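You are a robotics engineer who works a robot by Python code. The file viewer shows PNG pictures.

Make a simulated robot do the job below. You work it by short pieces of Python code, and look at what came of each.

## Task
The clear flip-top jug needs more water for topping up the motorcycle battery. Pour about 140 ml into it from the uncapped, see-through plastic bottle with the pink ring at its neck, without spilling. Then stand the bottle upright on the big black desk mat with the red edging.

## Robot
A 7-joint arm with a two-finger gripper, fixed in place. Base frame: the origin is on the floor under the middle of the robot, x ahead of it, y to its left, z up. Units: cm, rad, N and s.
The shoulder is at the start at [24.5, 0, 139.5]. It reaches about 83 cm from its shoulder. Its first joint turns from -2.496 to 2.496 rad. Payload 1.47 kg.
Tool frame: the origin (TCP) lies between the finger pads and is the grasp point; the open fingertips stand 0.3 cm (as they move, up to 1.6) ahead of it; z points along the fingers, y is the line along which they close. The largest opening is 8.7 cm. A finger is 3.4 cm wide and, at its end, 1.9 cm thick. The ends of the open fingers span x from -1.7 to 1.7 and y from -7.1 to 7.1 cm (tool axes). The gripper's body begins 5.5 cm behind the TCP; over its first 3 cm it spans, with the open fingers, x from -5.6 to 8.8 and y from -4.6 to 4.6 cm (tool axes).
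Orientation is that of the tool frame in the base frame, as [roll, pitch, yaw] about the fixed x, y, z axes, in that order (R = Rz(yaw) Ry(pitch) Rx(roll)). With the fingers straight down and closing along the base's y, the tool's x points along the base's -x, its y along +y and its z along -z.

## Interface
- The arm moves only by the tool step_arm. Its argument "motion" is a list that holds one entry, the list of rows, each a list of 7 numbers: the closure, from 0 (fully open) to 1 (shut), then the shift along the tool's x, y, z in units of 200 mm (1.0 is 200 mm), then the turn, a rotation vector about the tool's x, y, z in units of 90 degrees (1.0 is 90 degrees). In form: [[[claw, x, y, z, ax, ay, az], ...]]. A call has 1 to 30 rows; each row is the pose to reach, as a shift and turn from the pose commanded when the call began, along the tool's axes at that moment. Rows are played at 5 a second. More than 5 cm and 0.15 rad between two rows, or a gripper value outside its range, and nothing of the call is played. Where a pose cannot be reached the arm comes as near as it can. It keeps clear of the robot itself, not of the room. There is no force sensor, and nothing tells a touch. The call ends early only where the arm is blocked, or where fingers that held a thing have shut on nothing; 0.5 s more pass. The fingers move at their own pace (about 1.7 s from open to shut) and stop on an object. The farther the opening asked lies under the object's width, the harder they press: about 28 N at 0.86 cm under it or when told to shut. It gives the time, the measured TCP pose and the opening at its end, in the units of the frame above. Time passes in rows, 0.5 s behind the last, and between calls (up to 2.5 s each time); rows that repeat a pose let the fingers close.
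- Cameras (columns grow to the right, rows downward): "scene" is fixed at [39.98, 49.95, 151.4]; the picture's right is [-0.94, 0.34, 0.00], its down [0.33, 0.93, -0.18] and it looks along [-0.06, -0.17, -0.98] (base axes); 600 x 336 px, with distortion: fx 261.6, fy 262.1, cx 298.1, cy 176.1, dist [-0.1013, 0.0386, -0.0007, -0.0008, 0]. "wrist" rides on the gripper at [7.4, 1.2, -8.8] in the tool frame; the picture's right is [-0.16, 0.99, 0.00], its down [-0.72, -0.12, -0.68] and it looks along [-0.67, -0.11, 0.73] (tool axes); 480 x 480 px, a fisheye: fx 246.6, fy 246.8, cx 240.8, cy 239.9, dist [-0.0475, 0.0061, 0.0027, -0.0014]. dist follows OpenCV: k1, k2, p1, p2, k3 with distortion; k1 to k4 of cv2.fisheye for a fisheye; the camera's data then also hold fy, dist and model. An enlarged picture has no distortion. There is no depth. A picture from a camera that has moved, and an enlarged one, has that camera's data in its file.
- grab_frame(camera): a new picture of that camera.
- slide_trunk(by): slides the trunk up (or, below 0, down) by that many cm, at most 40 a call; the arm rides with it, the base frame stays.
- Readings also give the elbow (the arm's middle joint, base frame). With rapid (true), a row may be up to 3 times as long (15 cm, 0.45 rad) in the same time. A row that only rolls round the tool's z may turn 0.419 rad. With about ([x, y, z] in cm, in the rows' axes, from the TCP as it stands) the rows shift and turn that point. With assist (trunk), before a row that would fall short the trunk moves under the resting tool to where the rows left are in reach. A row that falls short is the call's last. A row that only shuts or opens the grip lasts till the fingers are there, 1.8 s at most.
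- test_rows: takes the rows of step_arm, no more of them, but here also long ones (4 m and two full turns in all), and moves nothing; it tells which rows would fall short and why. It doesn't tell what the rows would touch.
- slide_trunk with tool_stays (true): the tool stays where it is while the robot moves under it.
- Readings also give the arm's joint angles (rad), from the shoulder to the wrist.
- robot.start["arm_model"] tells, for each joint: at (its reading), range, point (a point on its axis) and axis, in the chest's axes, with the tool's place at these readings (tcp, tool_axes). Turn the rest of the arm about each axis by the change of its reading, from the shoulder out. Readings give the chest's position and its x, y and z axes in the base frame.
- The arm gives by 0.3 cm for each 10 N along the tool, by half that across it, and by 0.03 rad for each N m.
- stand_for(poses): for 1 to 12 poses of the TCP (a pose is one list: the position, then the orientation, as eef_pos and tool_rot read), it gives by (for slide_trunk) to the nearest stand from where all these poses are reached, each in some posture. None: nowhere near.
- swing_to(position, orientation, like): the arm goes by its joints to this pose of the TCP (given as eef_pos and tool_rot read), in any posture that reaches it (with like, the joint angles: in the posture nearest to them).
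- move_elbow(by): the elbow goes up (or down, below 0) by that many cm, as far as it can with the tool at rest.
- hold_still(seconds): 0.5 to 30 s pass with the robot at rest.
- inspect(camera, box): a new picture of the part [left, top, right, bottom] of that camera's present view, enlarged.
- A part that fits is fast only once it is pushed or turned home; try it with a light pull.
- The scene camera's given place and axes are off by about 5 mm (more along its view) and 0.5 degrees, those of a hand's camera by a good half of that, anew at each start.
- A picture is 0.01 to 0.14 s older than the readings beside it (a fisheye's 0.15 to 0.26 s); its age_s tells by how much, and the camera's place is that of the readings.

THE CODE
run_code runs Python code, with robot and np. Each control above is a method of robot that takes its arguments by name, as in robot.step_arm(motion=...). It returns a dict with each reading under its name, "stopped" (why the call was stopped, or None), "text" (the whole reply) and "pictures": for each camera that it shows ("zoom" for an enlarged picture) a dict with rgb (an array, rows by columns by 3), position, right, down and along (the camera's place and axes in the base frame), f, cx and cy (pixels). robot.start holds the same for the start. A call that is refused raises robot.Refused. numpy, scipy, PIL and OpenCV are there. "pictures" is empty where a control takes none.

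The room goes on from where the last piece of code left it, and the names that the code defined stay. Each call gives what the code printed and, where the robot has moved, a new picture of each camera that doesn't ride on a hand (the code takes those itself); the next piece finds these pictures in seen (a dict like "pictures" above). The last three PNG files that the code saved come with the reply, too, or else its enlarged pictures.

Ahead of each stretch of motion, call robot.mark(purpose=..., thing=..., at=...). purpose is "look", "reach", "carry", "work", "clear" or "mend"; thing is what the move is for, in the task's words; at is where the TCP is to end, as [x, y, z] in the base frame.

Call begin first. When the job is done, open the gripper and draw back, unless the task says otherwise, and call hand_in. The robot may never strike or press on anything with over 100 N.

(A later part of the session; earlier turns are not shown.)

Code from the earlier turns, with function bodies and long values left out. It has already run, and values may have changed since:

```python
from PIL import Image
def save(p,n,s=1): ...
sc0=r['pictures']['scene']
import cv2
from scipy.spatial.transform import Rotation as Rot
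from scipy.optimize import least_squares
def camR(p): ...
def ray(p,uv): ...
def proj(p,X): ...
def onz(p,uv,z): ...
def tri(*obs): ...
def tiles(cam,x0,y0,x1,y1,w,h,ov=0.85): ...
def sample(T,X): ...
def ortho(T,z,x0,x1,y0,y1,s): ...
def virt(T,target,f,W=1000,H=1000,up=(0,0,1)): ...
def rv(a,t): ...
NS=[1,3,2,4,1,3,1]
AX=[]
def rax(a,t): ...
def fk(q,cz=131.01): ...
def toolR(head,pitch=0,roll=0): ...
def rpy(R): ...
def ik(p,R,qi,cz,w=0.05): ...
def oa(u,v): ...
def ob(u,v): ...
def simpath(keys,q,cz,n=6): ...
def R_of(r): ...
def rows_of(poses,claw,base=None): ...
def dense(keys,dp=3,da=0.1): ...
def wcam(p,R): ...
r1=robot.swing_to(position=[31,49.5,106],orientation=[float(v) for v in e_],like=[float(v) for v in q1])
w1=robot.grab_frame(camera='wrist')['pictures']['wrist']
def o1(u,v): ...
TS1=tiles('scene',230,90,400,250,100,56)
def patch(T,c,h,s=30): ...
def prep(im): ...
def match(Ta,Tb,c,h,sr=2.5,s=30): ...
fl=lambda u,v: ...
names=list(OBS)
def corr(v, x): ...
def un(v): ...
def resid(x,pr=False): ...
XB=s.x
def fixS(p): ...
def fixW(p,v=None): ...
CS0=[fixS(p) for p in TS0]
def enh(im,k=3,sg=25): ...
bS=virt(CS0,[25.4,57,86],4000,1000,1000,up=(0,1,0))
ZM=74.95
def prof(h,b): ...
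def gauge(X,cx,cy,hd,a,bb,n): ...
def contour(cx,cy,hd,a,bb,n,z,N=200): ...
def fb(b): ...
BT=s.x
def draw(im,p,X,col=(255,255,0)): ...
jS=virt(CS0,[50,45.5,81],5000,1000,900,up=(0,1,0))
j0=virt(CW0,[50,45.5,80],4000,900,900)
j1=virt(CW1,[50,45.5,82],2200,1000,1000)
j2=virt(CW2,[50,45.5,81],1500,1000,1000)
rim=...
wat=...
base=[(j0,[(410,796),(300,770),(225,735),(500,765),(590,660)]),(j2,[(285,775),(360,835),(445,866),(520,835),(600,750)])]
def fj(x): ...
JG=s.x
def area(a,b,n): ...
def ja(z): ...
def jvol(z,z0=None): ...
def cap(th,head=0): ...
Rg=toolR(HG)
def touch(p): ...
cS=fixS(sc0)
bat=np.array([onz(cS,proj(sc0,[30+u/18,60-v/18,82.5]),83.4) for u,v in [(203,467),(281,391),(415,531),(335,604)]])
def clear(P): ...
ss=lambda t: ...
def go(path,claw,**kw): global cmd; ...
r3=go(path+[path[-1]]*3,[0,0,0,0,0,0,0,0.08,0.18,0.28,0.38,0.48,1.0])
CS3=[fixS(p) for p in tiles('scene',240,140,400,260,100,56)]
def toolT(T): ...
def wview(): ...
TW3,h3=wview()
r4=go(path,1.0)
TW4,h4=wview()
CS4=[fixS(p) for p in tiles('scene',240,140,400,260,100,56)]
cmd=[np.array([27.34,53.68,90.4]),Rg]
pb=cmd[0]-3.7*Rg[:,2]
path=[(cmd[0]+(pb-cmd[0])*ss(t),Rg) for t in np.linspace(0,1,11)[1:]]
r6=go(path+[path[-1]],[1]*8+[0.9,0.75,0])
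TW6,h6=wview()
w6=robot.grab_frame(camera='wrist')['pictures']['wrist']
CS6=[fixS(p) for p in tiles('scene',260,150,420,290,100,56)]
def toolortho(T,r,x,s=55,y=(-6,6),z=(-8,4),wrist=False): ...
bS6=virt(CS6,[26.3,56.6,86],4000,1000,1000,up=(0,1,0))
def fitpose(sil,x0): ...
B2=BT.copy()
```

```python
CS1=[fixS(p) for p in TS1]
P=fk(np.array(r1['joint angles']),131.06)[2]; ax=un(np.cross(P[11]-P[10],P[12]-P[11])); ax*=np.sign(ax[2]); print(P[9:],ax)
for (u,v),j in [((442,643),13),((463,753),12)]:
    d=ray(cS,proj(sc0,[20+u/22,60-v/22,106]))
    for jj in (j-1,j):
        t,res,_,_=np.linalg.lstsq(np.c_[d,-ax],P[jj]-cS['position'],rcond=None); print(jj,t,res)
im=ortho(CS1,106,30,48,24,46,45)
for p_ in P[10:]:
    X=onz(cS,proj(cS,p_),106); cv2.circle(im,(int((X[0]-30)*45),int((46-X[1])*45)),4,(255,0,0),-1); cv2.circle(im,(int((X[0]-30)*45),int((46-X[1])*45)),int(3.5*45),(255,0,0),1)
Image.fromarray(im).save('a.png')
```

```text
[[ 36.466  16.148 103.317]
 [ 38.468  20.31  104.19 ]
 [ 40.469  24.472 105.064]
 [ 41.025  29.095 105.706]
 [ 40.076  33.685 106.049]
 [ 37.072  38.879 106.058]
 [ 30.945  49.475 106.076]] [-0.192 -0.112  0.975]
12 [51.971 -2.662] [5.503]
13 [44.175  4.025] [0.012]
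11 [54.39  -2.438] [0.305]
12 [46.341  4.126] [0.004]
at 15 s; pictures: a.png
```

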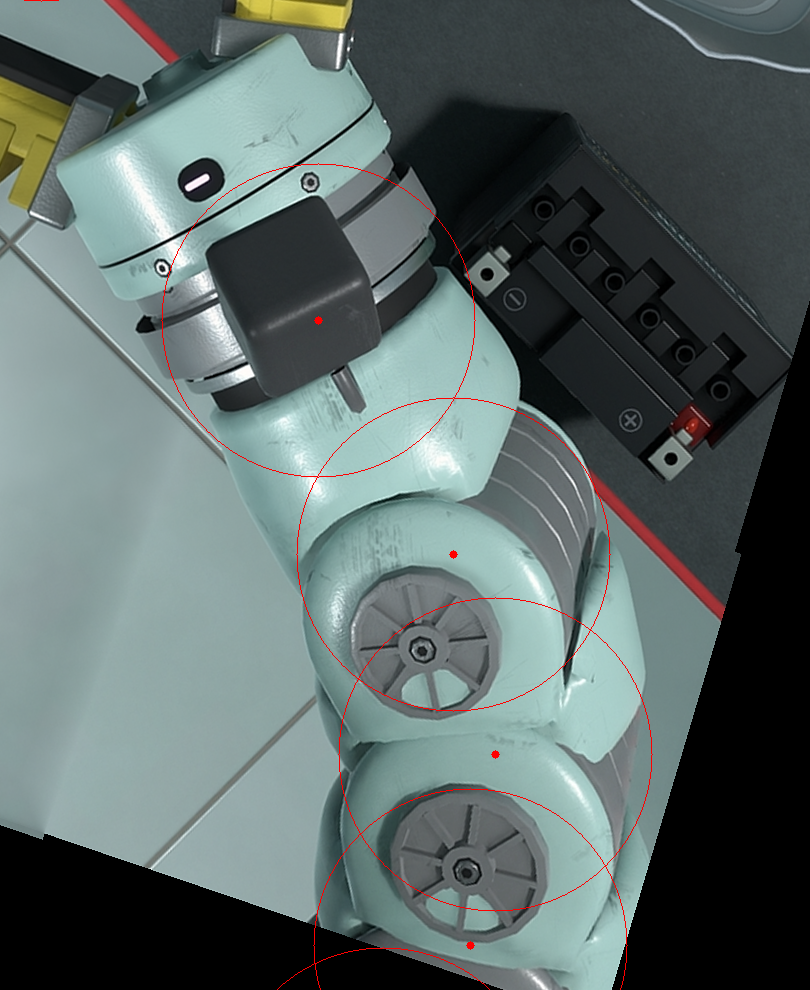

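```python
BPf=np.array([bat[0]+a*(bat[1]-bat[0])+b*(bat[3]-bat[0]) for a in np.linspace(0,1,10) for b in np.linspace(0,1,16)])
def clear2(q,cz,pts=None):
    pts=BPf if pts is None else pts
    P=fk(q,cz)[2]; R=np.eye(3)
    for i in range(5): R=R@rax(AX[i],q[i]*NS[i])
    ax=R@AX[5]; Q=np.vstack([P[i]+(P[i+1]-P[i])*np.linspace(0,1,8)[:,None] for i in range(9,14)])
    D=pts[None]-Q[:,None]; h=D@ax; r=np.linalg.norm(D-h[...,None]*ax,axis=2); a=np.abs(h)-4.0; b=r-3.0
    return (np.hypot(np.maximum(a,0),np.maximum(b,0))+np.minimum(np.maximum(a,b),0)).min()
print('before',clear2(np.array(r3['joint angles']),118.48),clear2(np.array(r6['joint angles']),118.48))
for pit,zg in [(4,86.7),(6,86.5),(7,86.3)]:
    R=toolR(B2[2],pit); p=np.array([B2[0],B2[1],zg])-2.5*toolR(B2[2])[:,2]
    q,e=ik(p,R,np.array(r3['joint angles']),118.5); print(pit,p,q,round(e,2),clear2(q,118.5))
Rg2=toolR(B2[2],6); pg2=np.array([B2[0],B2[1],86.5])-2.4*toolR(B2[2])[:,2]
path=[]
for t in np.linspace(0,1,10)[1:]:
    a=ss(t/0.85); path.append((cmd[0]+(pg2-cmd[0])*[a,a,ss(t)],toolR(117.5+(B2[2]-117.5)*ss(t/0.7),6*ss(t/0.7))))
q=np.array(r6['joint angles']); C=contour(*B2[:6],86.5,720)
for p,R in path:
    q,e=ik(p,R,q,118.5); L=(C-[p[0],p[1],86.5])@R; m=L[:,2]<0.4
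    print(p,q,round(clear2(q,118.5),2),'finger gap',(-((np.abs(L[m,1])-1.75)*0.8-(L[m,2]+5.15)*0.6)).min() if m.any() else None)
print(robot.test_rows(motion=[rows_of(path,0)])['text'])
```

```text
before 1.7766288853008465 3.271982873277884
4 [27.707 54.559 86.7  ] [-1.159  0.243  0.018  0.147  1.663 -0.35   1.321] 0.0 0.62445631608799
6 [27.707 54.559 86.5  ] [-1.178  0.24   0.028  0.159  1.618 -0.346  1.385] 0.0 1.2334387433292633
7 [27.707 54.559 86.3  ] [-1.187  0.239  0.033  0.163  1.598 -0.344  1.409] 0.0 1.4310315939281293
[28.983 50.597 90.266] [-1.187  0.135  0.069  0.309  1.633 -0.307  1.668] 3.23 finger gap None
[28.812 51.116 89.908] [-1.192  0.147  0.069  0.295  1.627 -0.315  1.655] 3.15 finger gap None
[28.572 51.844 89.389] [-1.198  0.165  0.068  0.273  1.618 -0.326  1.63 ] 3.05 finger gap 2.192349342071921
[28.301 52.665 88.774] [-1.203  0.186  0.065  0.247  1.608 -0.336  1.591] 2.92 finger gap 1.7279999259613987
[28.037 53.467 88.126] [-1.205  0.207  0.058  0.218  1.602 -0.344  1.539] 2.66 finger gap 1.3845387398447004
[27.817 54.134 87.511] [-1.203  0.225  0.05   0.19   1.605 -0.346  1.479] 2.27 finger gap 1.13103601486144
[27.678 54.555 86.992] [-1.198  0.236  0.041  0.17   1.618 -0.345  1.422] 1.75 finger gap 0.9788635285571514
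[27.65  54.641 86.634] [-1.193  0.24   0.036  0.16   1.627 -0.345  1.391] 1.38 finger gap 0.9475022563884358
[27.65  54.641 86.5  ] [-1.191  0.241  0.035  0.157  1.631 -0.345  1.381] 1.25 finger gap 0.9475022563884358
every row is in reach
at 15 s; pictures: scene
```

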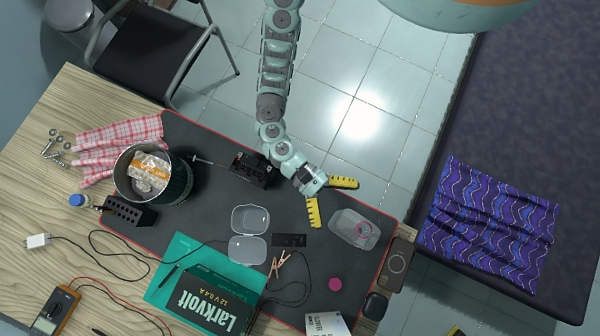

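```python
robot.mark(purpose='mend',thing='see-through plastic bottle with the pink ring',at=[float(v) for v in pg2])
r7=go(path,[0,0,0,0,0,0.05,0.11,0.18,0.24])
TW7,h7=wview()
CS7=[fixS(p) for p in tiles('scene',240,140,400,260,100,56)]
Image.fromarray(np.hstack([toolortho(CS7,r7,1.6,z=(-8,9)),toolortho(TW7,r7,1.6,z=(-8,9),wrist=True)])).save('a.png')
print(clear2(np.array(r7['joint angles']),r7['chest position'][2]))
```

```text
time: 16.7
eef_pos: [27.66, 54.72, 86.75]
tool_rot: [3.139, -1.469, 2.185]
width: 6.77
joint angles: [-1.173, 0.239, 0.024, 0.161, 1.611, -0.347, 1.391]
elbow: [34.89, 22.07, 92.14]
joints allow a turn about the tool's z of: [1.571, -4.363]
trunk travel left (down, up): [-56.0, 68.0]
chest position: [0.04, -0.01, 118.48]
chest axes: [[1.0, 0.0, 0.0], [0.0, 1.0, 0.0001], [0.0, -0.0001, 1.0]]
stopped None err [0.01  0.079 0.25 ] [ 0.215  0.168 -0.037]
1.2797141798939666
at 17 s; pictures: scene, a.png
```

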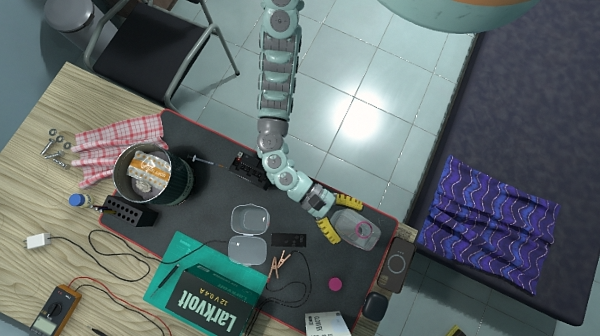

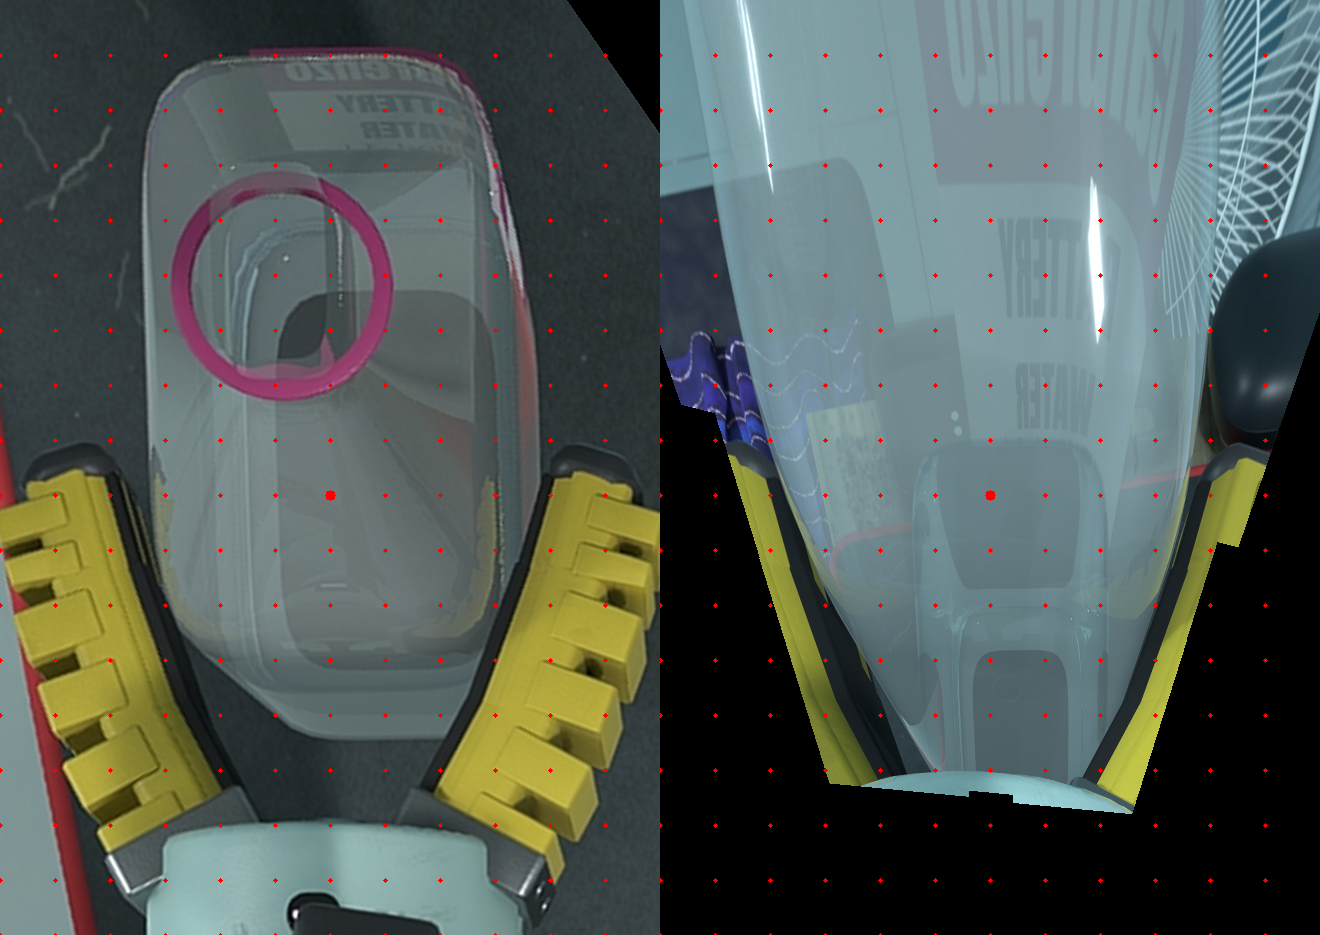

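```python
r8=go([path[-1]]*3,[0.34,0.44,1.0])
TW8,h8=wview()
CS8=[fixS(p) for p in tiles('scene',240,140,400,260,100,56)]
Image.fromarray(np.hstack([toolortho(CS8,r8,1.6,z=(-8,9)),toolortho(TW8,r8,1.6,z=(-8,9),wrist=True)])).save('a.png')
Image.fromarray(np.hstack([enh(h7['rgb'],2),enh(h8['rgb'],2)])).save('b.png')
```

```text
time: 18.5
eef_pos: [27.57, 54.57, 86.66]
tool_rot: [3.123, -1.468, 2.198]
width: 6.27
joint angles: [-1.175, 0.237, 0.024, 0.164, 1.609, -0.346, 1.393]
elbow: [34.8, 22.06, 91.99]
joints allow a turn about the tool's z of: [1.571, -4.363]
trunk travel left (down, up): [-56.0, 68.0]
chest position: [0.04, 0.0, 118.48]
chest axes: [[1.0, 0.0, 0.0], [0.0, 1.0, 0.0003], [0.0, -0.0003, 1.0]]
stopped None err [-0.08  -0.071  0.16 ] [ 0.039  0.111 -0.114]
at 19 s; pictures: scene, a.png, b.png
```

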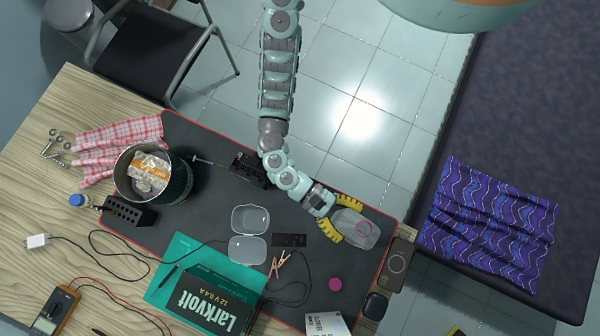

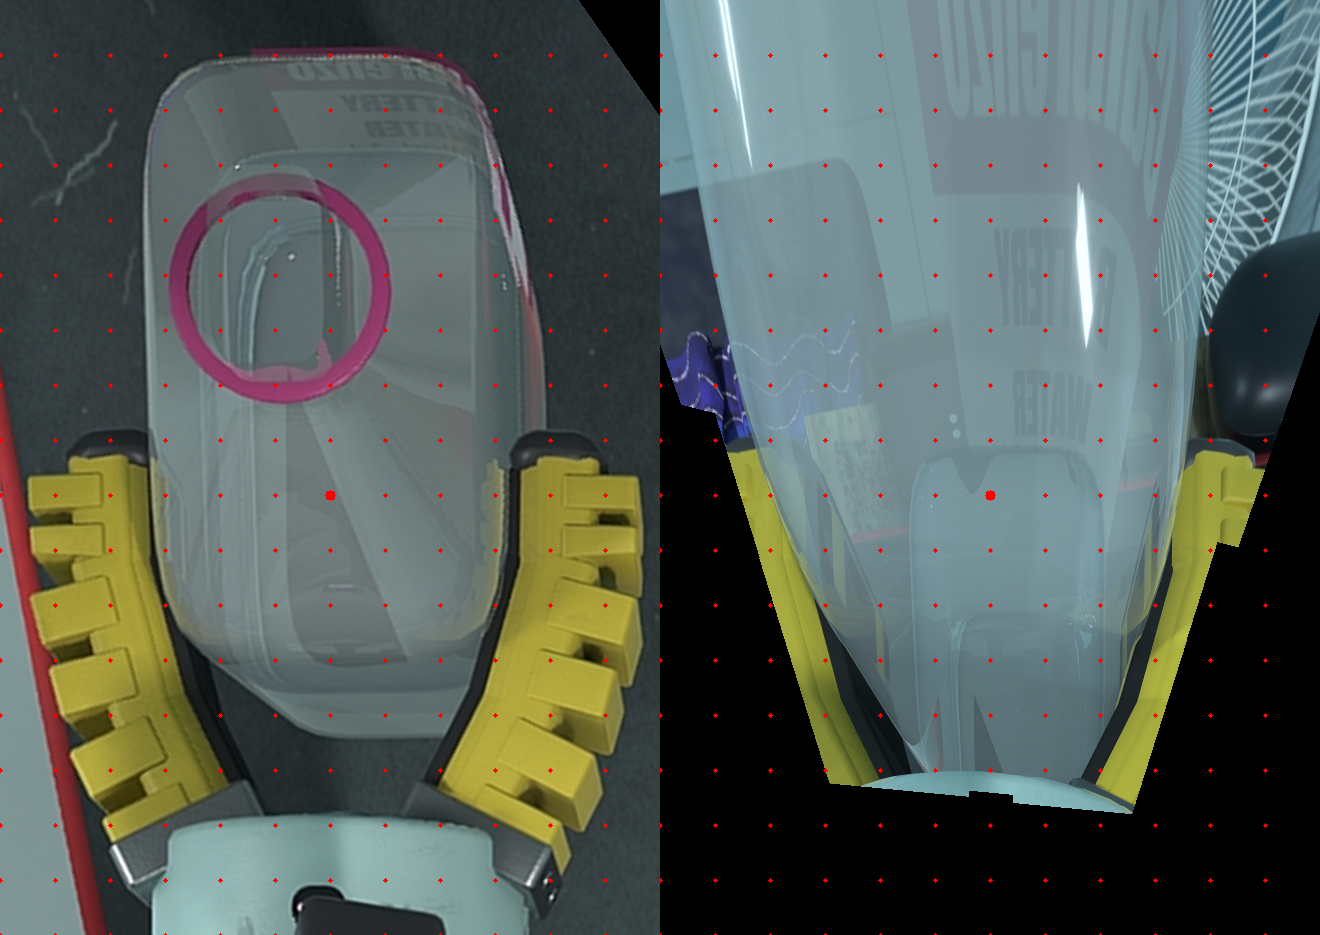

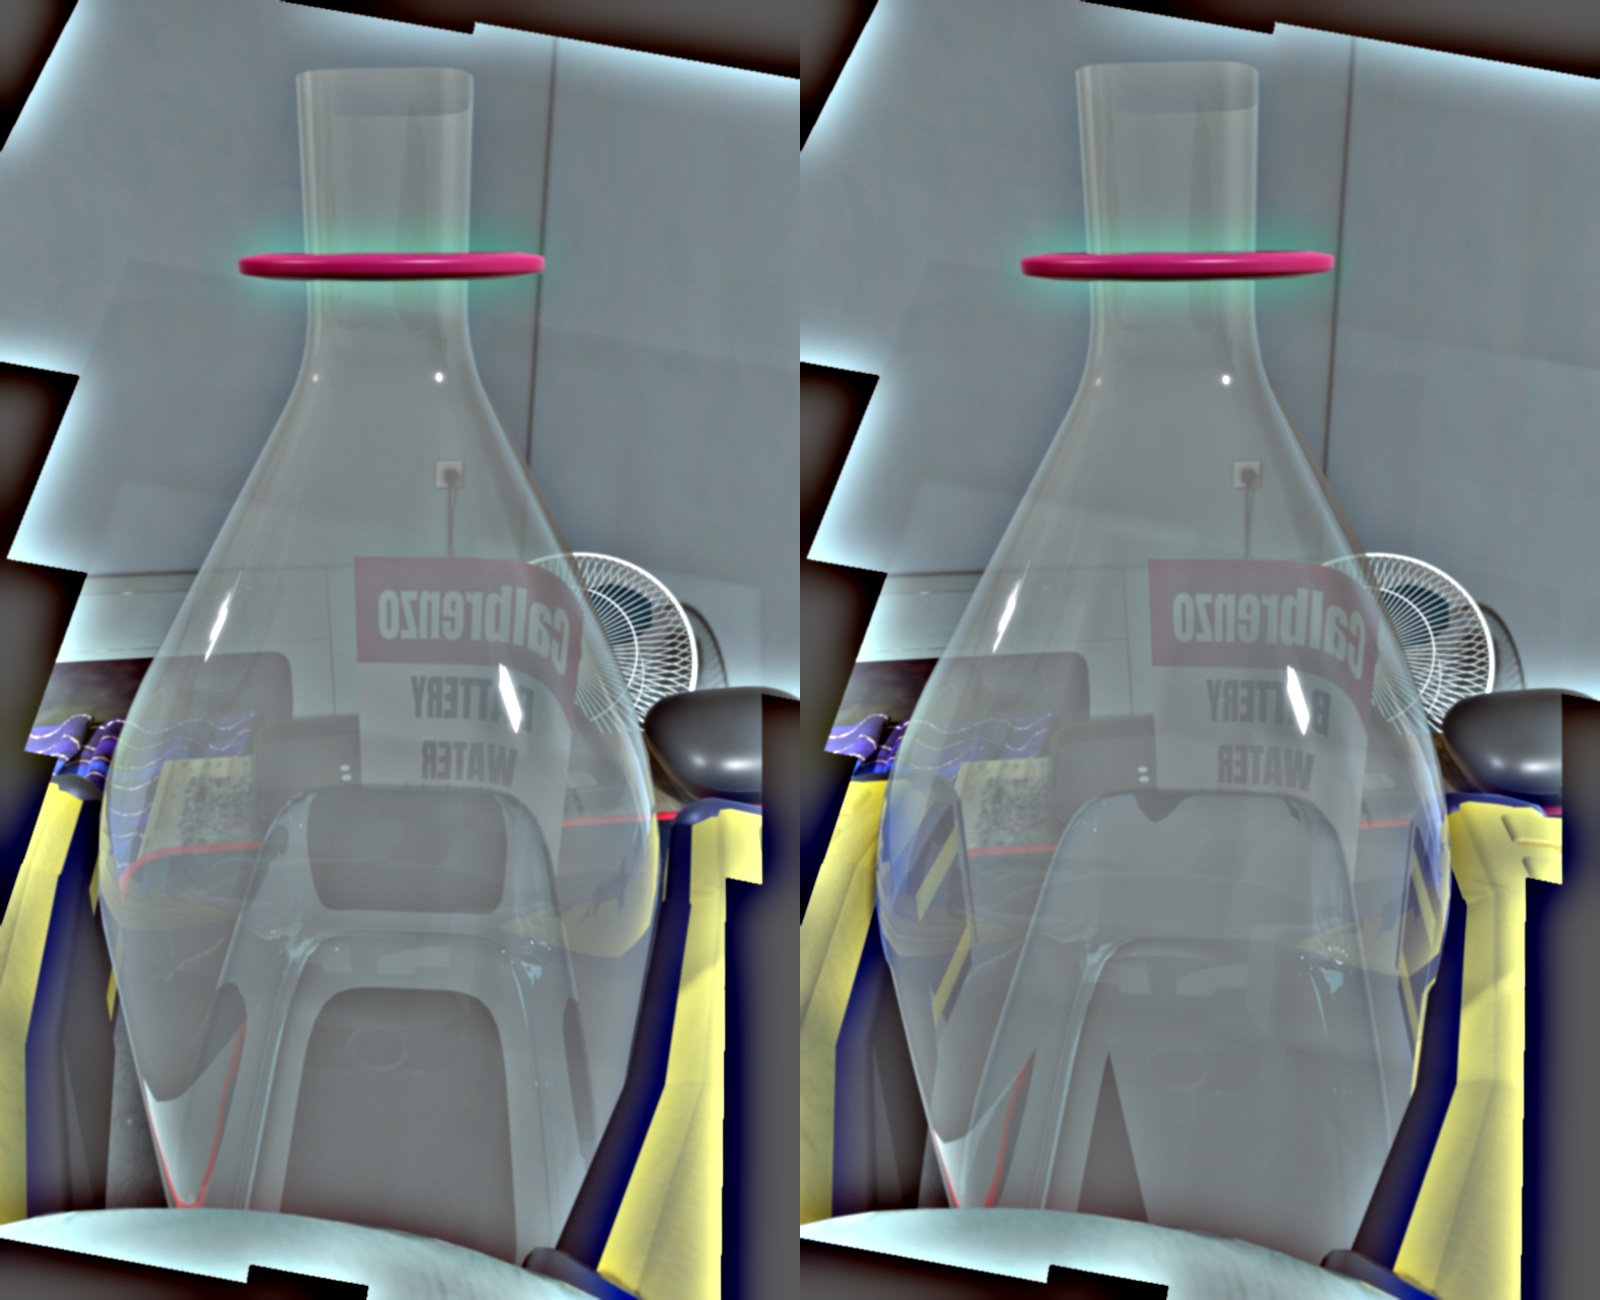

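```python
def ringpos(h):
    im=h['rgb'].astype(float); m=((im[...,0]-im[...,1])>35); m[500:]=0
    n,lab,st,ce=cv2.connectedComponentsWithStats(m.astype(np.uint8)); i=1+st[1:,4].argmax(); ys,xs=np.nonzero(lab==i)
    l=xs<=xs.min()+2; r=xs>=xs.max()-2
    a=ray(h,(xs.min()-0.5,ys[l].mean())); b=ray(h,(xs.max()+0.5,ys[r].mean())); ang=np.arccos(a@b)/2
    return h['position']+un(a+b)*1.79/np.sin(ang)
print(ringpos(h3),ringpos(h7),ringpos(h8), Rg2.T@(np.array([B2[0],B2[1],94.55])-r7['eef_pos']))
robot.mark(purpose='carry',thing='see-through plastic bottle with the pink ring',at=[float(pg2[0]),float(pg2[1]),87.9])
path=[(pg2+[0,0,1.4*ss(t)],Rg2) for t in np.linspace(0,1,6)[1:]]
r9=go(path,1.0)
TW9,h9=wview(); print(ringpos(h9))
CS9=[fixS(p) for p in tiles('scene',240,140,400,260,100,56)]
Image.fromarray(np.hstack([toolortho(CS8,r8,1.6,z=(-8,9)),toolortho(CS9,r9,1.6,z=(-8,9))])).save('a.png')
Image.fromarray(np.hstack([enh(h8['rgb'],2),enh(h9['rgb'],2)])).save('b.png')
```

```text
[ 7.927 -0.07   4.291] [8.345 0.051 1.753] [ 8.33  -0.086  1.513] [ 8.002 -0.053  1.513]
time: 20.6
eef_pos: [27.54, 54.65, 87.87]
tool_rot: [-3.092, -1.465, 2.132]
width: 6.27
joint angles: [-1.192, 0.23, 0.037, 0.188, 1.578, -0.344, 1.497]
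elbow: [34.98, 21.92, 92.45]
joints allow a turn about the tool's z of: [1.571, -4.363]
trunk travel left (down, up): [-56.0, 68.0]
chest position: [0.02, -0.06, 118.48]
chest axes: [[1.0, 0.0, -0.0003], [0.0, 1.0, -0.0006], [0.0003, 0.0006, 1.0]]
stopped None err [-0.11   0.009 -0.03 ] [ 0.185 -0.055  0.282]
[ 8.329 -0.086  1.513]
at 21 s; pictures: scene, a.png, b.png
```

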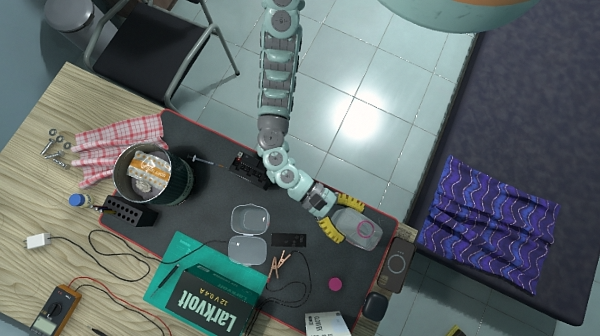

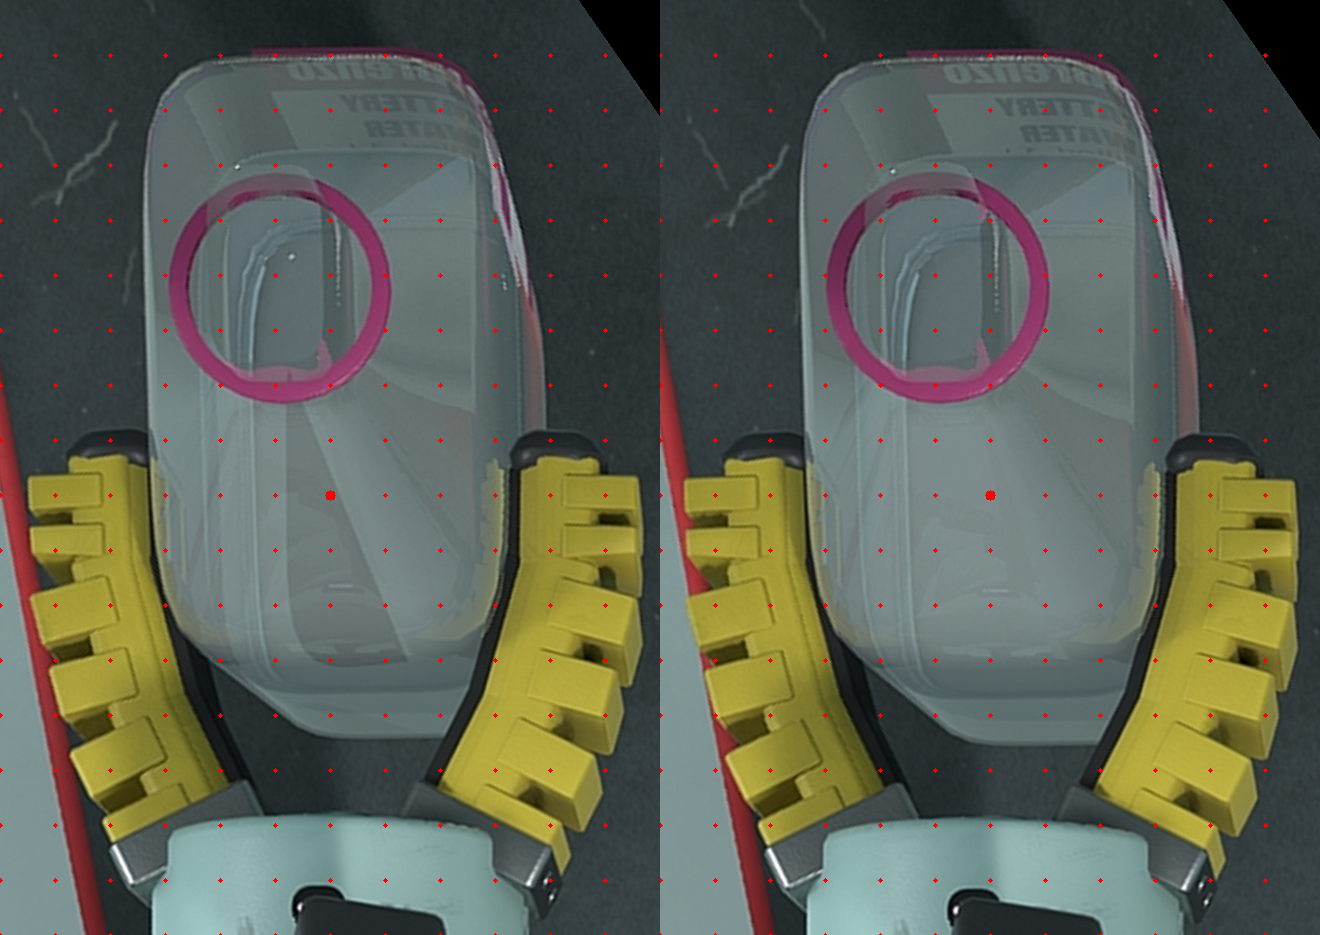

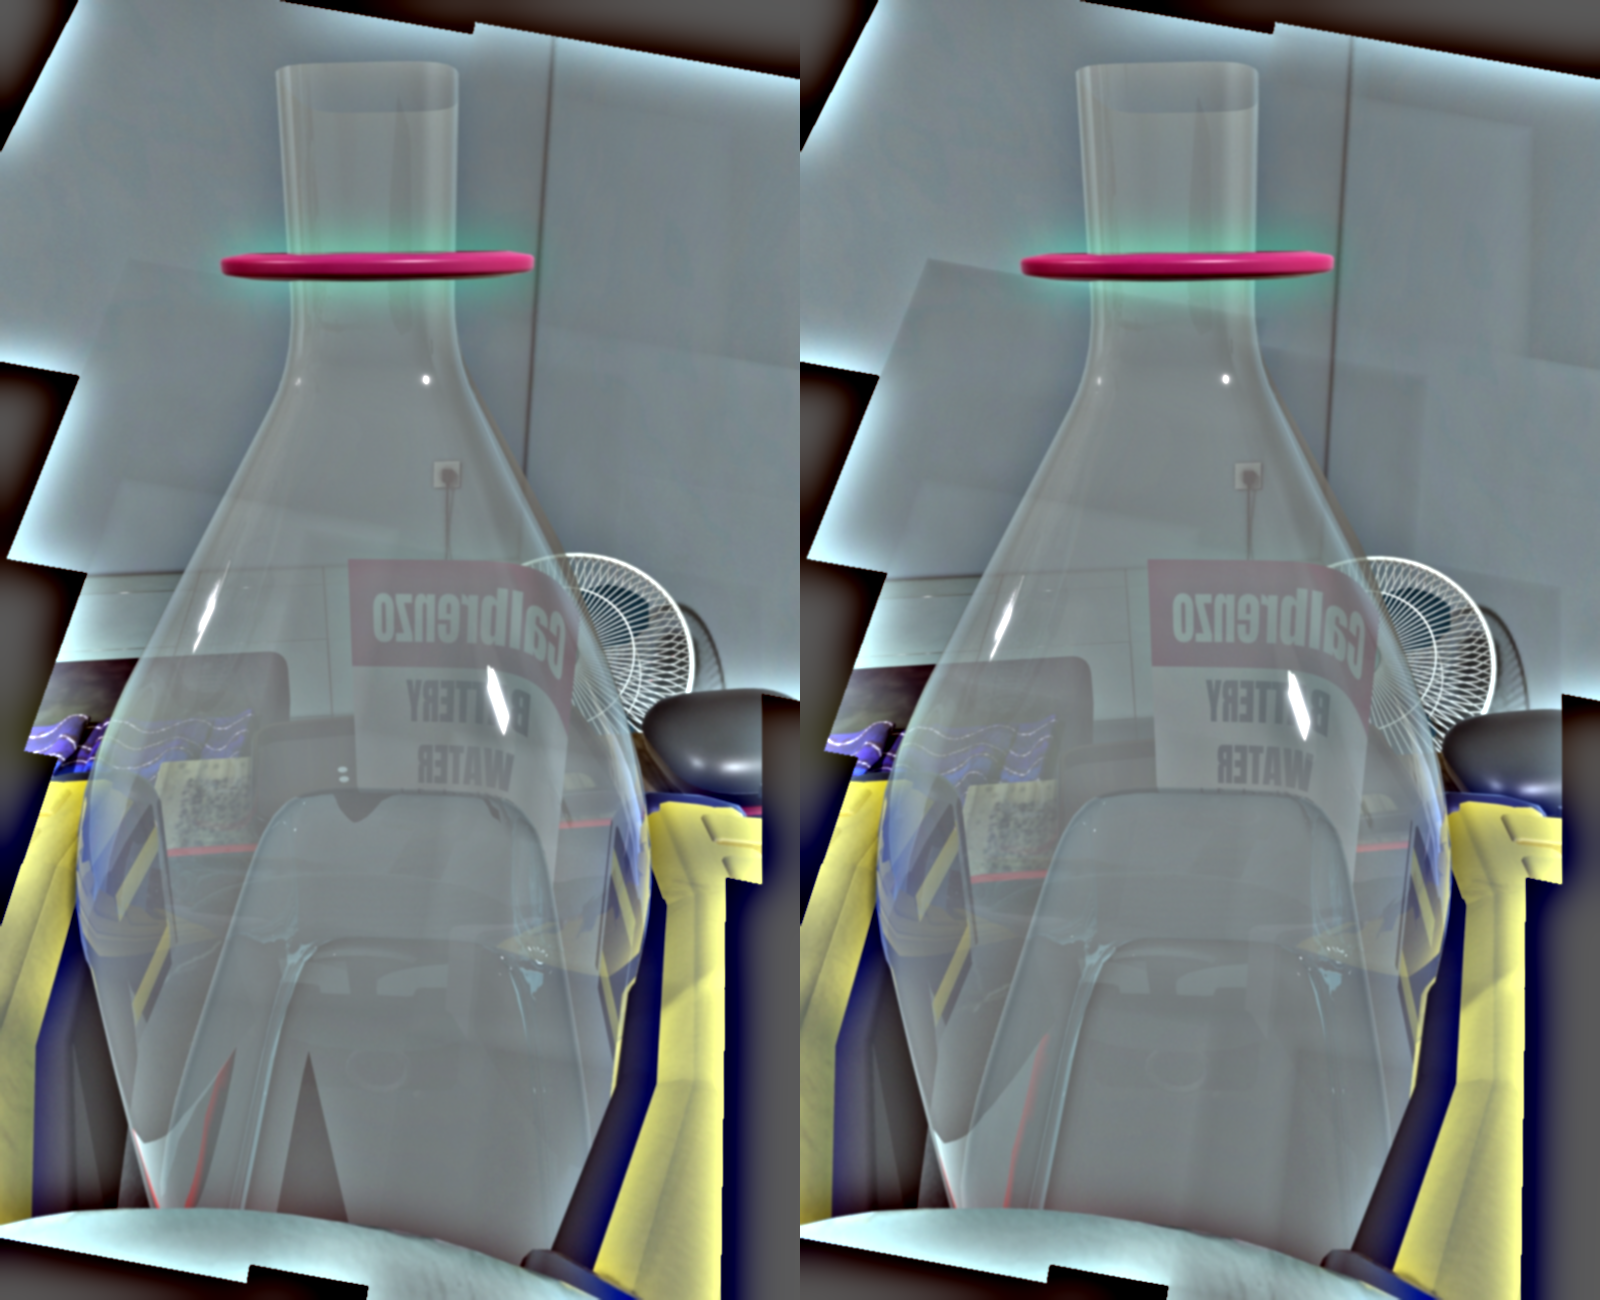

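```python
def rawdir(p,v,pts): return np.atleast_2d(ray(p,pts))@corr(v,XB)[0]   # undo correction
vn={id(jS):'S',id(j0):'W0',id(j1):'W1',id(j2):'W2'}
JO=[[(vn[id(p)],rawdir(p,vn[id(p)],pts)) for p,pts in S] for S in (rim,wat,base)]
nX=len(XB)
def fall(y):
    x=y[:nX]; cx,cy,hd,n,ar,a1,z1,a2,z2,a3,ar2=y[nX:]; out=[resid(x)]; zm=x[33:].reshape(-1,3)[names.index('scr')][2]
    for S,a,z,r_,sg in zip(JO,(a1,a2,a3),(z1,z2,zm+0.25),(ar,ar2,ar2),(0.05,0.06,0.12)):
        for v,d in S:
            R,p=corr(v,x); d=d@R.T; X=p+d*((z-p[2])/d[:,2])[:,None]; out.append((gauge(X,cx,cy,hd,a,a*r_,n)-1)*4/sg)
    return np.concatenate(out)
s=least_squares(fall,np.r_[XB,JG,JG[4]],loss='soft_l1',f_scale=2); print(s.x[nX:],JG); print((s.x[:33]-XB[:33]).reshape(-1,3)); print(s.x[33:nX].reshape(-1,3)[[2,10,11,12]]); print(s.fun[-43:-10]*0.06)
c1=fixW(w1,1)
print('lid tab',tri((cS,oa(740,468)),(c1,o1(799,386))))
# bottle pose in hand from silhouettes
s7=[(297,90),(303,230),(308,320),(290,405),(240,505),(190,605),(140,700),(108,780),(99,860),(110,950),(140,1075),(175,1200),(473,90),(470,230),(469,320),(487,400),(537,505),(585,605),(630,705),(655,800),(657,880),(640,1010),(615,1110),(385,68)]
s9=[(276,90),(286,230),(291,320),(272,405),(220,505),(170,605),(120,700),(87,780),(76,870),(90,970),(120,1090),(155,1200),(459,90),(456,230),(456,320),(474,400),(525,505),(574,605),(620,705),(646,800),(650,880),(632,1010),(608,1095),(370,63)]
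def fithand(h,pts,R0,o0):
    d0=ray(h,pts); hs=np.linspace(0,BT[9],400); ts=np.linspace(4,22,900); rp=ringpos(h)
    def f(x):
        R=Rot.from_rotvec(x[3:]).as_matrix()@R0; o=o0+R0[:,0]*14+x[:3]-R[:,0]*14
        X=(h['position']+d0[:-1,None,:]*ts[None,:,None]-o)@R
        g=(np.abs(X[...,2]/BT[3])**BT[5]+np.abs(X[...,1]/BT[4])**BT[5])**(1/BT[5])-prof(X[...,0],BT)
        return np.r_[g.min(1)*3.2/0.03,(o+R[:,0]*19.67-rp)/[0.05,0.03,0.08],x[3]/0.01]
    s=least_squares(f,np.zeros(6)); print(s.x[:3],np.degrees(s.x[3:]),s.fun.std()); return s.x
Rtb0=Rg2.T@toolR(B2[2]); otb0=Rg2.T@(np.array([B2[0],B2[1],ZM])-[27.62,54.64,86.7]); print(otb0)
x7=fithand(h7,s7,Rtb0,otb0); x9=fithand(h9,s9,Rtb0,otb0)
```

```text
[ 49.68   46.126 -22.643   3.391   0.788   4.323  87.374   3.889  80.547   3.719   0.778] [ 49.77   46.14  -22.494   3.358   0.78    4.356  87.386   3.881  80.585   3.648]
[[ 0.124 -0.071 -0.202]
 [ 0.001  0.003  0.   ]
 [-0.057 -0.005  0.002]
 [-0.     0.002  0.001]
 [ 0.008  0.007  0.   ]
 [ 0.001  0.001 -0.001]
 [ 0.01  -0.001  0.004]
 [-0.    -0.     0.   ]
 [-0.016 -0.002  0.   ]
 [ 0.    -0.     0.   ]
 [-0.03  -0.008  0.001]]
[[16.101 58.039 74.981]
 [41.333 34.749 83.39 ]
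 [51.011 49.415 87.394]
 [25.368 57.003 94.623]]
[-0.015  0.014  0.058  0.105  0.027  0.01   0.03   0.036  0.026  0.048  0.054  0.029 -0.062  0.061  0.034 -0.015 -0.002 -0.14   0.035  0.034 -0.041 -0.003
  0.022 -0.018 -0.03   0.01  -0.004 -0.049 -0.016 -0.015 -0.096 -0.121 -0.139]
lid tab (array([53.939, 56.231, 85.699]), [0.05, 0.05])
[-11.436   0.025   3.599]
[0.176 0.006 0.186] [ 1.166 -0.54  -0.011] 0.9972186976157005
[ 0.207 -0.171 -0.03 ] [ 1.659 -0.665  0.104] 1.2752568971066023
at 21 s; pictures: none, as the robot has not moved
```

```python
Rtb=Rot.from_rotvec(x9[3:]-x7[3:]).as_matrix()@Rtb0; otb=otb0+Rtb0[:,0]*14+np.array([0.1,-0.17,-0.15])-Rtb[:,0]*14
LIPB=np.array([BT[9],BT[4]*BT[8],0]); lipT=otb+Rtb@LIPB; print('lip in tool',lipT)
JC=np.array([49.73,46.13]); JU=np.array([np.cos(np.radians(-22.5)),np.sin(np.radians(-22.5))]); JV=np.array([-JU[1],JU[0]]); Z0=80.57; Z1=87.38
def fitc(pts,z,x0):
    X=onz(jS,pts,z); s=least_squares(lambda x:np.r_[(gauge(X,*x)-1)*4/0.02,(x-x0)/np.array([0.05,0.05,1,0.2,0.2,0.3])],x0); return s.x
cw=fitc(wat[0][1],Z0,np.array([49.78,46.14,-22.5,3.9,3.05,3.4])); cr=fitc(rim[0][1],Z1,np.array([49.77,46.14,-22.5,4.35,3.4,3.4])); cr[3:5]-=0.08; print(cw,cr)
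def jcont(z):
    t=(z-Z0)/(Z1-Z0); return contour(*(cw*(1-t)+cr*t),z,360)
def unwrap(T):
    zs=np.arange(78.5,86,0.02); idx=np.arange(-80,81); return zs,sample(T,np.array([jcont(z)[idx] for z in zs]))
def jzoom(): return [fixS(robot.inspect(camera='scene',box=[205,192,305,248])['pictures']['zoom'])]
def jlevel(T):
    zs,U=unwrap(T); g=np.log(U.astype(float).mean(2)+1); out=[]
    for sl in (slice(25,65),slice(65,96),slice(96,136)):
        p=cv2.GaussianBlur(g[:,sl].mean(1),(0,0),3).ravel(); d=np.gradient(p); d[zs<80]=-1; out.append(zs[d.argmax()])
    return np.array(out),U
J9=jzoom(); L0,U0=jlevel(J9); print(L0,jlevel(CS0)[0])
def pose_lip(lip,head,tilt):
    R=toolR(head,0,tilt)@Rtb.T; return np.array(lip)-R@lipT,R
BS=np.vstack([contour(0,0,0,BT[3]*prof(h,BT),BT[4]*prof(h,BT),BT[5],h,60) for h in np.linspace(0,BT[9],50)]+[contour(0,0,0,1.8,1.8,2,19.67,40)])[:,[2,1,0]]@Rtb.T+otb
GS=np.array([[x,y,z] for x in (-1.7,1.7) for y in(-5.8,5.8) for z in (-5,-2,1)]+[[x,y,z] for x in (4,7,9.5) for y in(-1,3.2) for z in (-5.5,-9,-13)]+[[x,y,z] for x in (-5.6,3) for y in(-4,4) for z in (-5.5,-12)])
JP=np.vstack([contour(*cr,Z1,80),contour(*(JC+JV*7.2),*cr[2:],Z1,80),contour(*cw,83,40)])
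HP=72; LIP=np.r_[JC-1.3*JU,89.3]
def check(path,q,cz,pr=True):
    for p,R in path:
        q,e=ik(p,R,q,cz); B=p+BS@R.T; G=p+GS@R.T; d=lambda A,C:round(np.linalg.norm(A[:,None]-C[None],axis=2).min(),1)
        print(p,'lip',p+R@lipT,q,round(e,2),'minz',round(B[:,2].min(),1),'jug',d(B,JP),d(G,JP),'bat',d(G,BPf),round(clear2(q,cz),1))
    return q
pA,RA=pose_lip(LIP+[-0.2,0.08,0.9],HP,78)
path=[]; p0=cmd[0].copy(); N=25
for t in np.linspace(0,1,N+1)[1:]:
    a=ss(t/0.9); hd=B2[2]+(HP-B2[2])*ss(t/0.8); tl=78*ss((t-0.15)/0.85)
    R=toolR(hd,0,tl)@Rtb.T@Rot.from_rotvec((1-ss(t))*Rot.from_matrix(Rtb@toolR(B2[2]).T@cmd[1]).as_rotvec()).as_matrix()
    path.append((p0+(pA-p0)*a+[0,0,1.6*np.sin(np.pi*ss(t)**0.6)],R))
pour=[pose_lip(LIP,HP,t) for t in (85,90,95)]
check(path[1::2]+path[-1:]+pour,np.array(r9['joint angles']),118.5)
print(robot.test_rows(motion=[rows_of(path+pour,1.0)])['text'])
Image.fromarray(cv2.resize(enh(U0,3,40),None,fx=4,fy=2)).save('a.png')
```

```text
lip in tool [9.895 0.759 1.241]
[ 49.798  46.124 -22.502   3.899   3.091   3.263] [ 49.752  46.132 -22.444   4.254   3.325   3.482]
[80.1  80.02 80.16] [80.12 80.02 80.2 ]
[27.891 54.483 88.37 ] lip [27.278 56.795 98.081] [-1.202  0.219  0.043  0.209  1.564 -0.335  1.547] 0.0 minz 76.7 jug 15.6 7.7 bat 9.5 3.3
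[28.552 54.05  88.927] lip [28.108 56.4   98.637] [-1.224  0.192  0.057  0.25   1.528 -0.308  1.662] 0.0 minz 77.3 jug 14.8 7.6 bat 8.7 3.9
[29.544 53.399 89.413] lip [29.718 55.943 99.083] [-1.249  0.16   0.072  0.296  1.463 -0.27   1.846] 0.0 minz 77.7 jug 13.7 8.0 bat 7.7 4.5
[30.774 52.593 89.751] lip [32.178 55.357 99.259] [-1.273  0.128  0.084  0.337  1.349 -0.228  2.111] 0.0 minz 77.8 jug 12.4 8.2 bat 6.7 5.2
[32.153 51.689 89.913] lip [35.233 54.428 99.025] [-1.273  0.101  0.071  0.371  1.153 -0.192  2.441] 0.0 minz 78.0 jug 10.9 7.2 bat 6.0 5.7
[33.588 50.748 89.914] lip [38.522 53.055 98.302] [-1.225  0.078  0.008  0.397  0.895 -0.175  2.751] 0.0 minz 78.3 jug 9.2 5.8 bat 5.9 5.9
[34.989 49.829 89.795] lip [41.646 51.328 97.107] [-1.158  0.06  -0.079  0.411  0.693 -0.165  2.965] 0.0 minz 78.9 jug 7.3 4.9 bat 6.6 5.7
[36.265 48.993 89.606] lip [44.28  49.519 95.564] [-1.05   0.041 -0.197  0.413  0.603 -0.162  3.002] 0.0 minz 79.8 jug 5.6 4.3 bat 6.3 5.3
[37.325 48.298 89.395] lip [46.259 47.991 93.879] [-0.962  0.026 -0.275  0.408  0.619 -0.159  3.002] 0.0 minz 80.9 jug 4.1 4.3 bat 5.0 4.4
[38.078 47.804 89.197] lip [47.561 47.083 92.29 ] [-0.892  0.017 -0.313  0.402  0.691 -0.165  3.002] 0.0 minz 82.1 jug 2.8 4.3 bat 3.9 3.4
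[38.432 47.572 89.033] lip [48.198 46.756 91.027] [-0.832  0.01  -0.338  0.396  0.752 -0.178  3.002] 0.0 minz 83.1 jug 2.1 3.7 bat 3.1 2.7
[38.448 47.561 88.928] lip [48.318 46.711 90.299] [-0.801  0.007 -0.354  0.391  0.779 -0.184  3.002] 0.0 minz 83.6 jug 1.7 3.4 bat 2.7 2.4
[38.448 47.561 88.913] lip [48.329 46.707 90.2  ] [-0.797  0.007 -0.356  0.39   0.782 -0.184  3.002] 0.0 minz 83.7 jug 1.7 3.4 bat 2.7 2.4
[38.567 47.508 89.2  ] lip [48.529 46.627 89.3  ] [-0.71  -0.006 -0.415  0.383  0.772 -0.207  3.002] 0.0 minz 85.3 jug 1.3 3.4 bat 2.5 2.4
[38.594 47.499 90.05 ] lip [48.529 46.627 89.3  ] [-0.627 -0.024 -0.49   0.382  0.689 -0.233  3.002] 0.0 minz 87.0 jug 1.6 3.4 bat 3.0 3.0
[38.692 47.467 90.894] lip [48.529 46.627 89.3  ] [-0.547 -0.044 -0.563  0.379  0.6   -0.258  3.002] 0.0 minz 87.7 jug 1.7 3.5 bat 3.5 3.6
every row is in reach
at 21 s; pictures: scene, a.png
```

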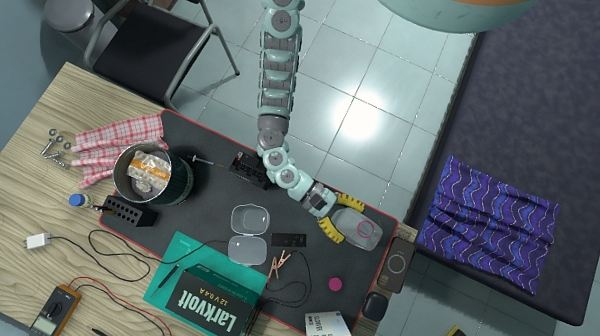

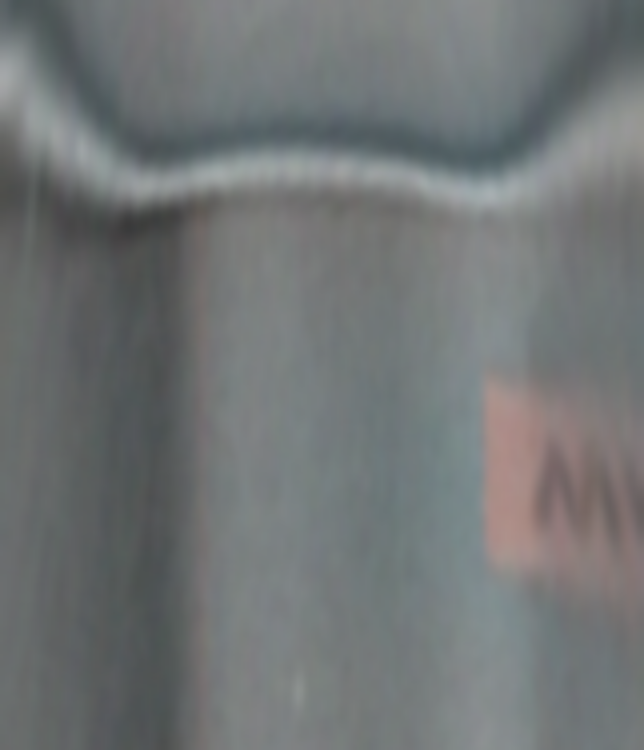

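```python
robot.mark(purpose='carry',thing='see-through plastic bottle, to the clear flip-top jug',at=[float(v) for v in pA])
r10=go(path,1.0)
def state(r):
    R=R_of(r); Bx=R@Rtb; print('lip',np.array(r['eef_pos'])+R@lipT,'tilt',np.degrees(np.arctan2(-Bx[2,1],Bx[2,0])),'side',np.degrees(np.arcsin(Bx[2,2])))
state(r10)
TW10,h10=wview(); print(ringpos(h10))
CS10=[fixS(p) for p in tiles('scene',205,140,380,260,100,56)]
Image.fromarray(ortho(CS10,89,24,58,30,60,32)).save('a.png')
Image.fromarray(np.rot90(enh(h10['rgb'],2),-1)).save('b.png')
print(jlevel(jzoom())[0])
```

```text
time: 26.0
eef_pos: [38.45, 47.59, 88.89]
tool_rot: [-1.603, -0.21, -0.211]
width: 6.27
joint angles: [-0.581, -0.033, -0.513, 0.37, 0.661, -0.232, 2.738]
elbow: [22.25, 16.06, 91.94]
joints allow a turn about the tool's z of: [0.349, -6.283]
trunk travel left (down, up): [-56.0, 68.0]
chest position: [-0.06, -0.12, 118.35]
chest axes: [[1.0, 0.0, -0.0003], [0.0, 1.0, -0.0005], [0.0003, 0.0005, 1.0]]
stopped None err [ 0.002  0.029 -0.023] [-0.126  0.096  0.022]
lip [48.33  46.717 90.171] tilt 78.00827213604258 side -0.10414336546937789
[ 8.345 -0.473  2.881]
[80.1  80.02 80.18]
at 27 s; pictures: scene, a.png, b.png
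```

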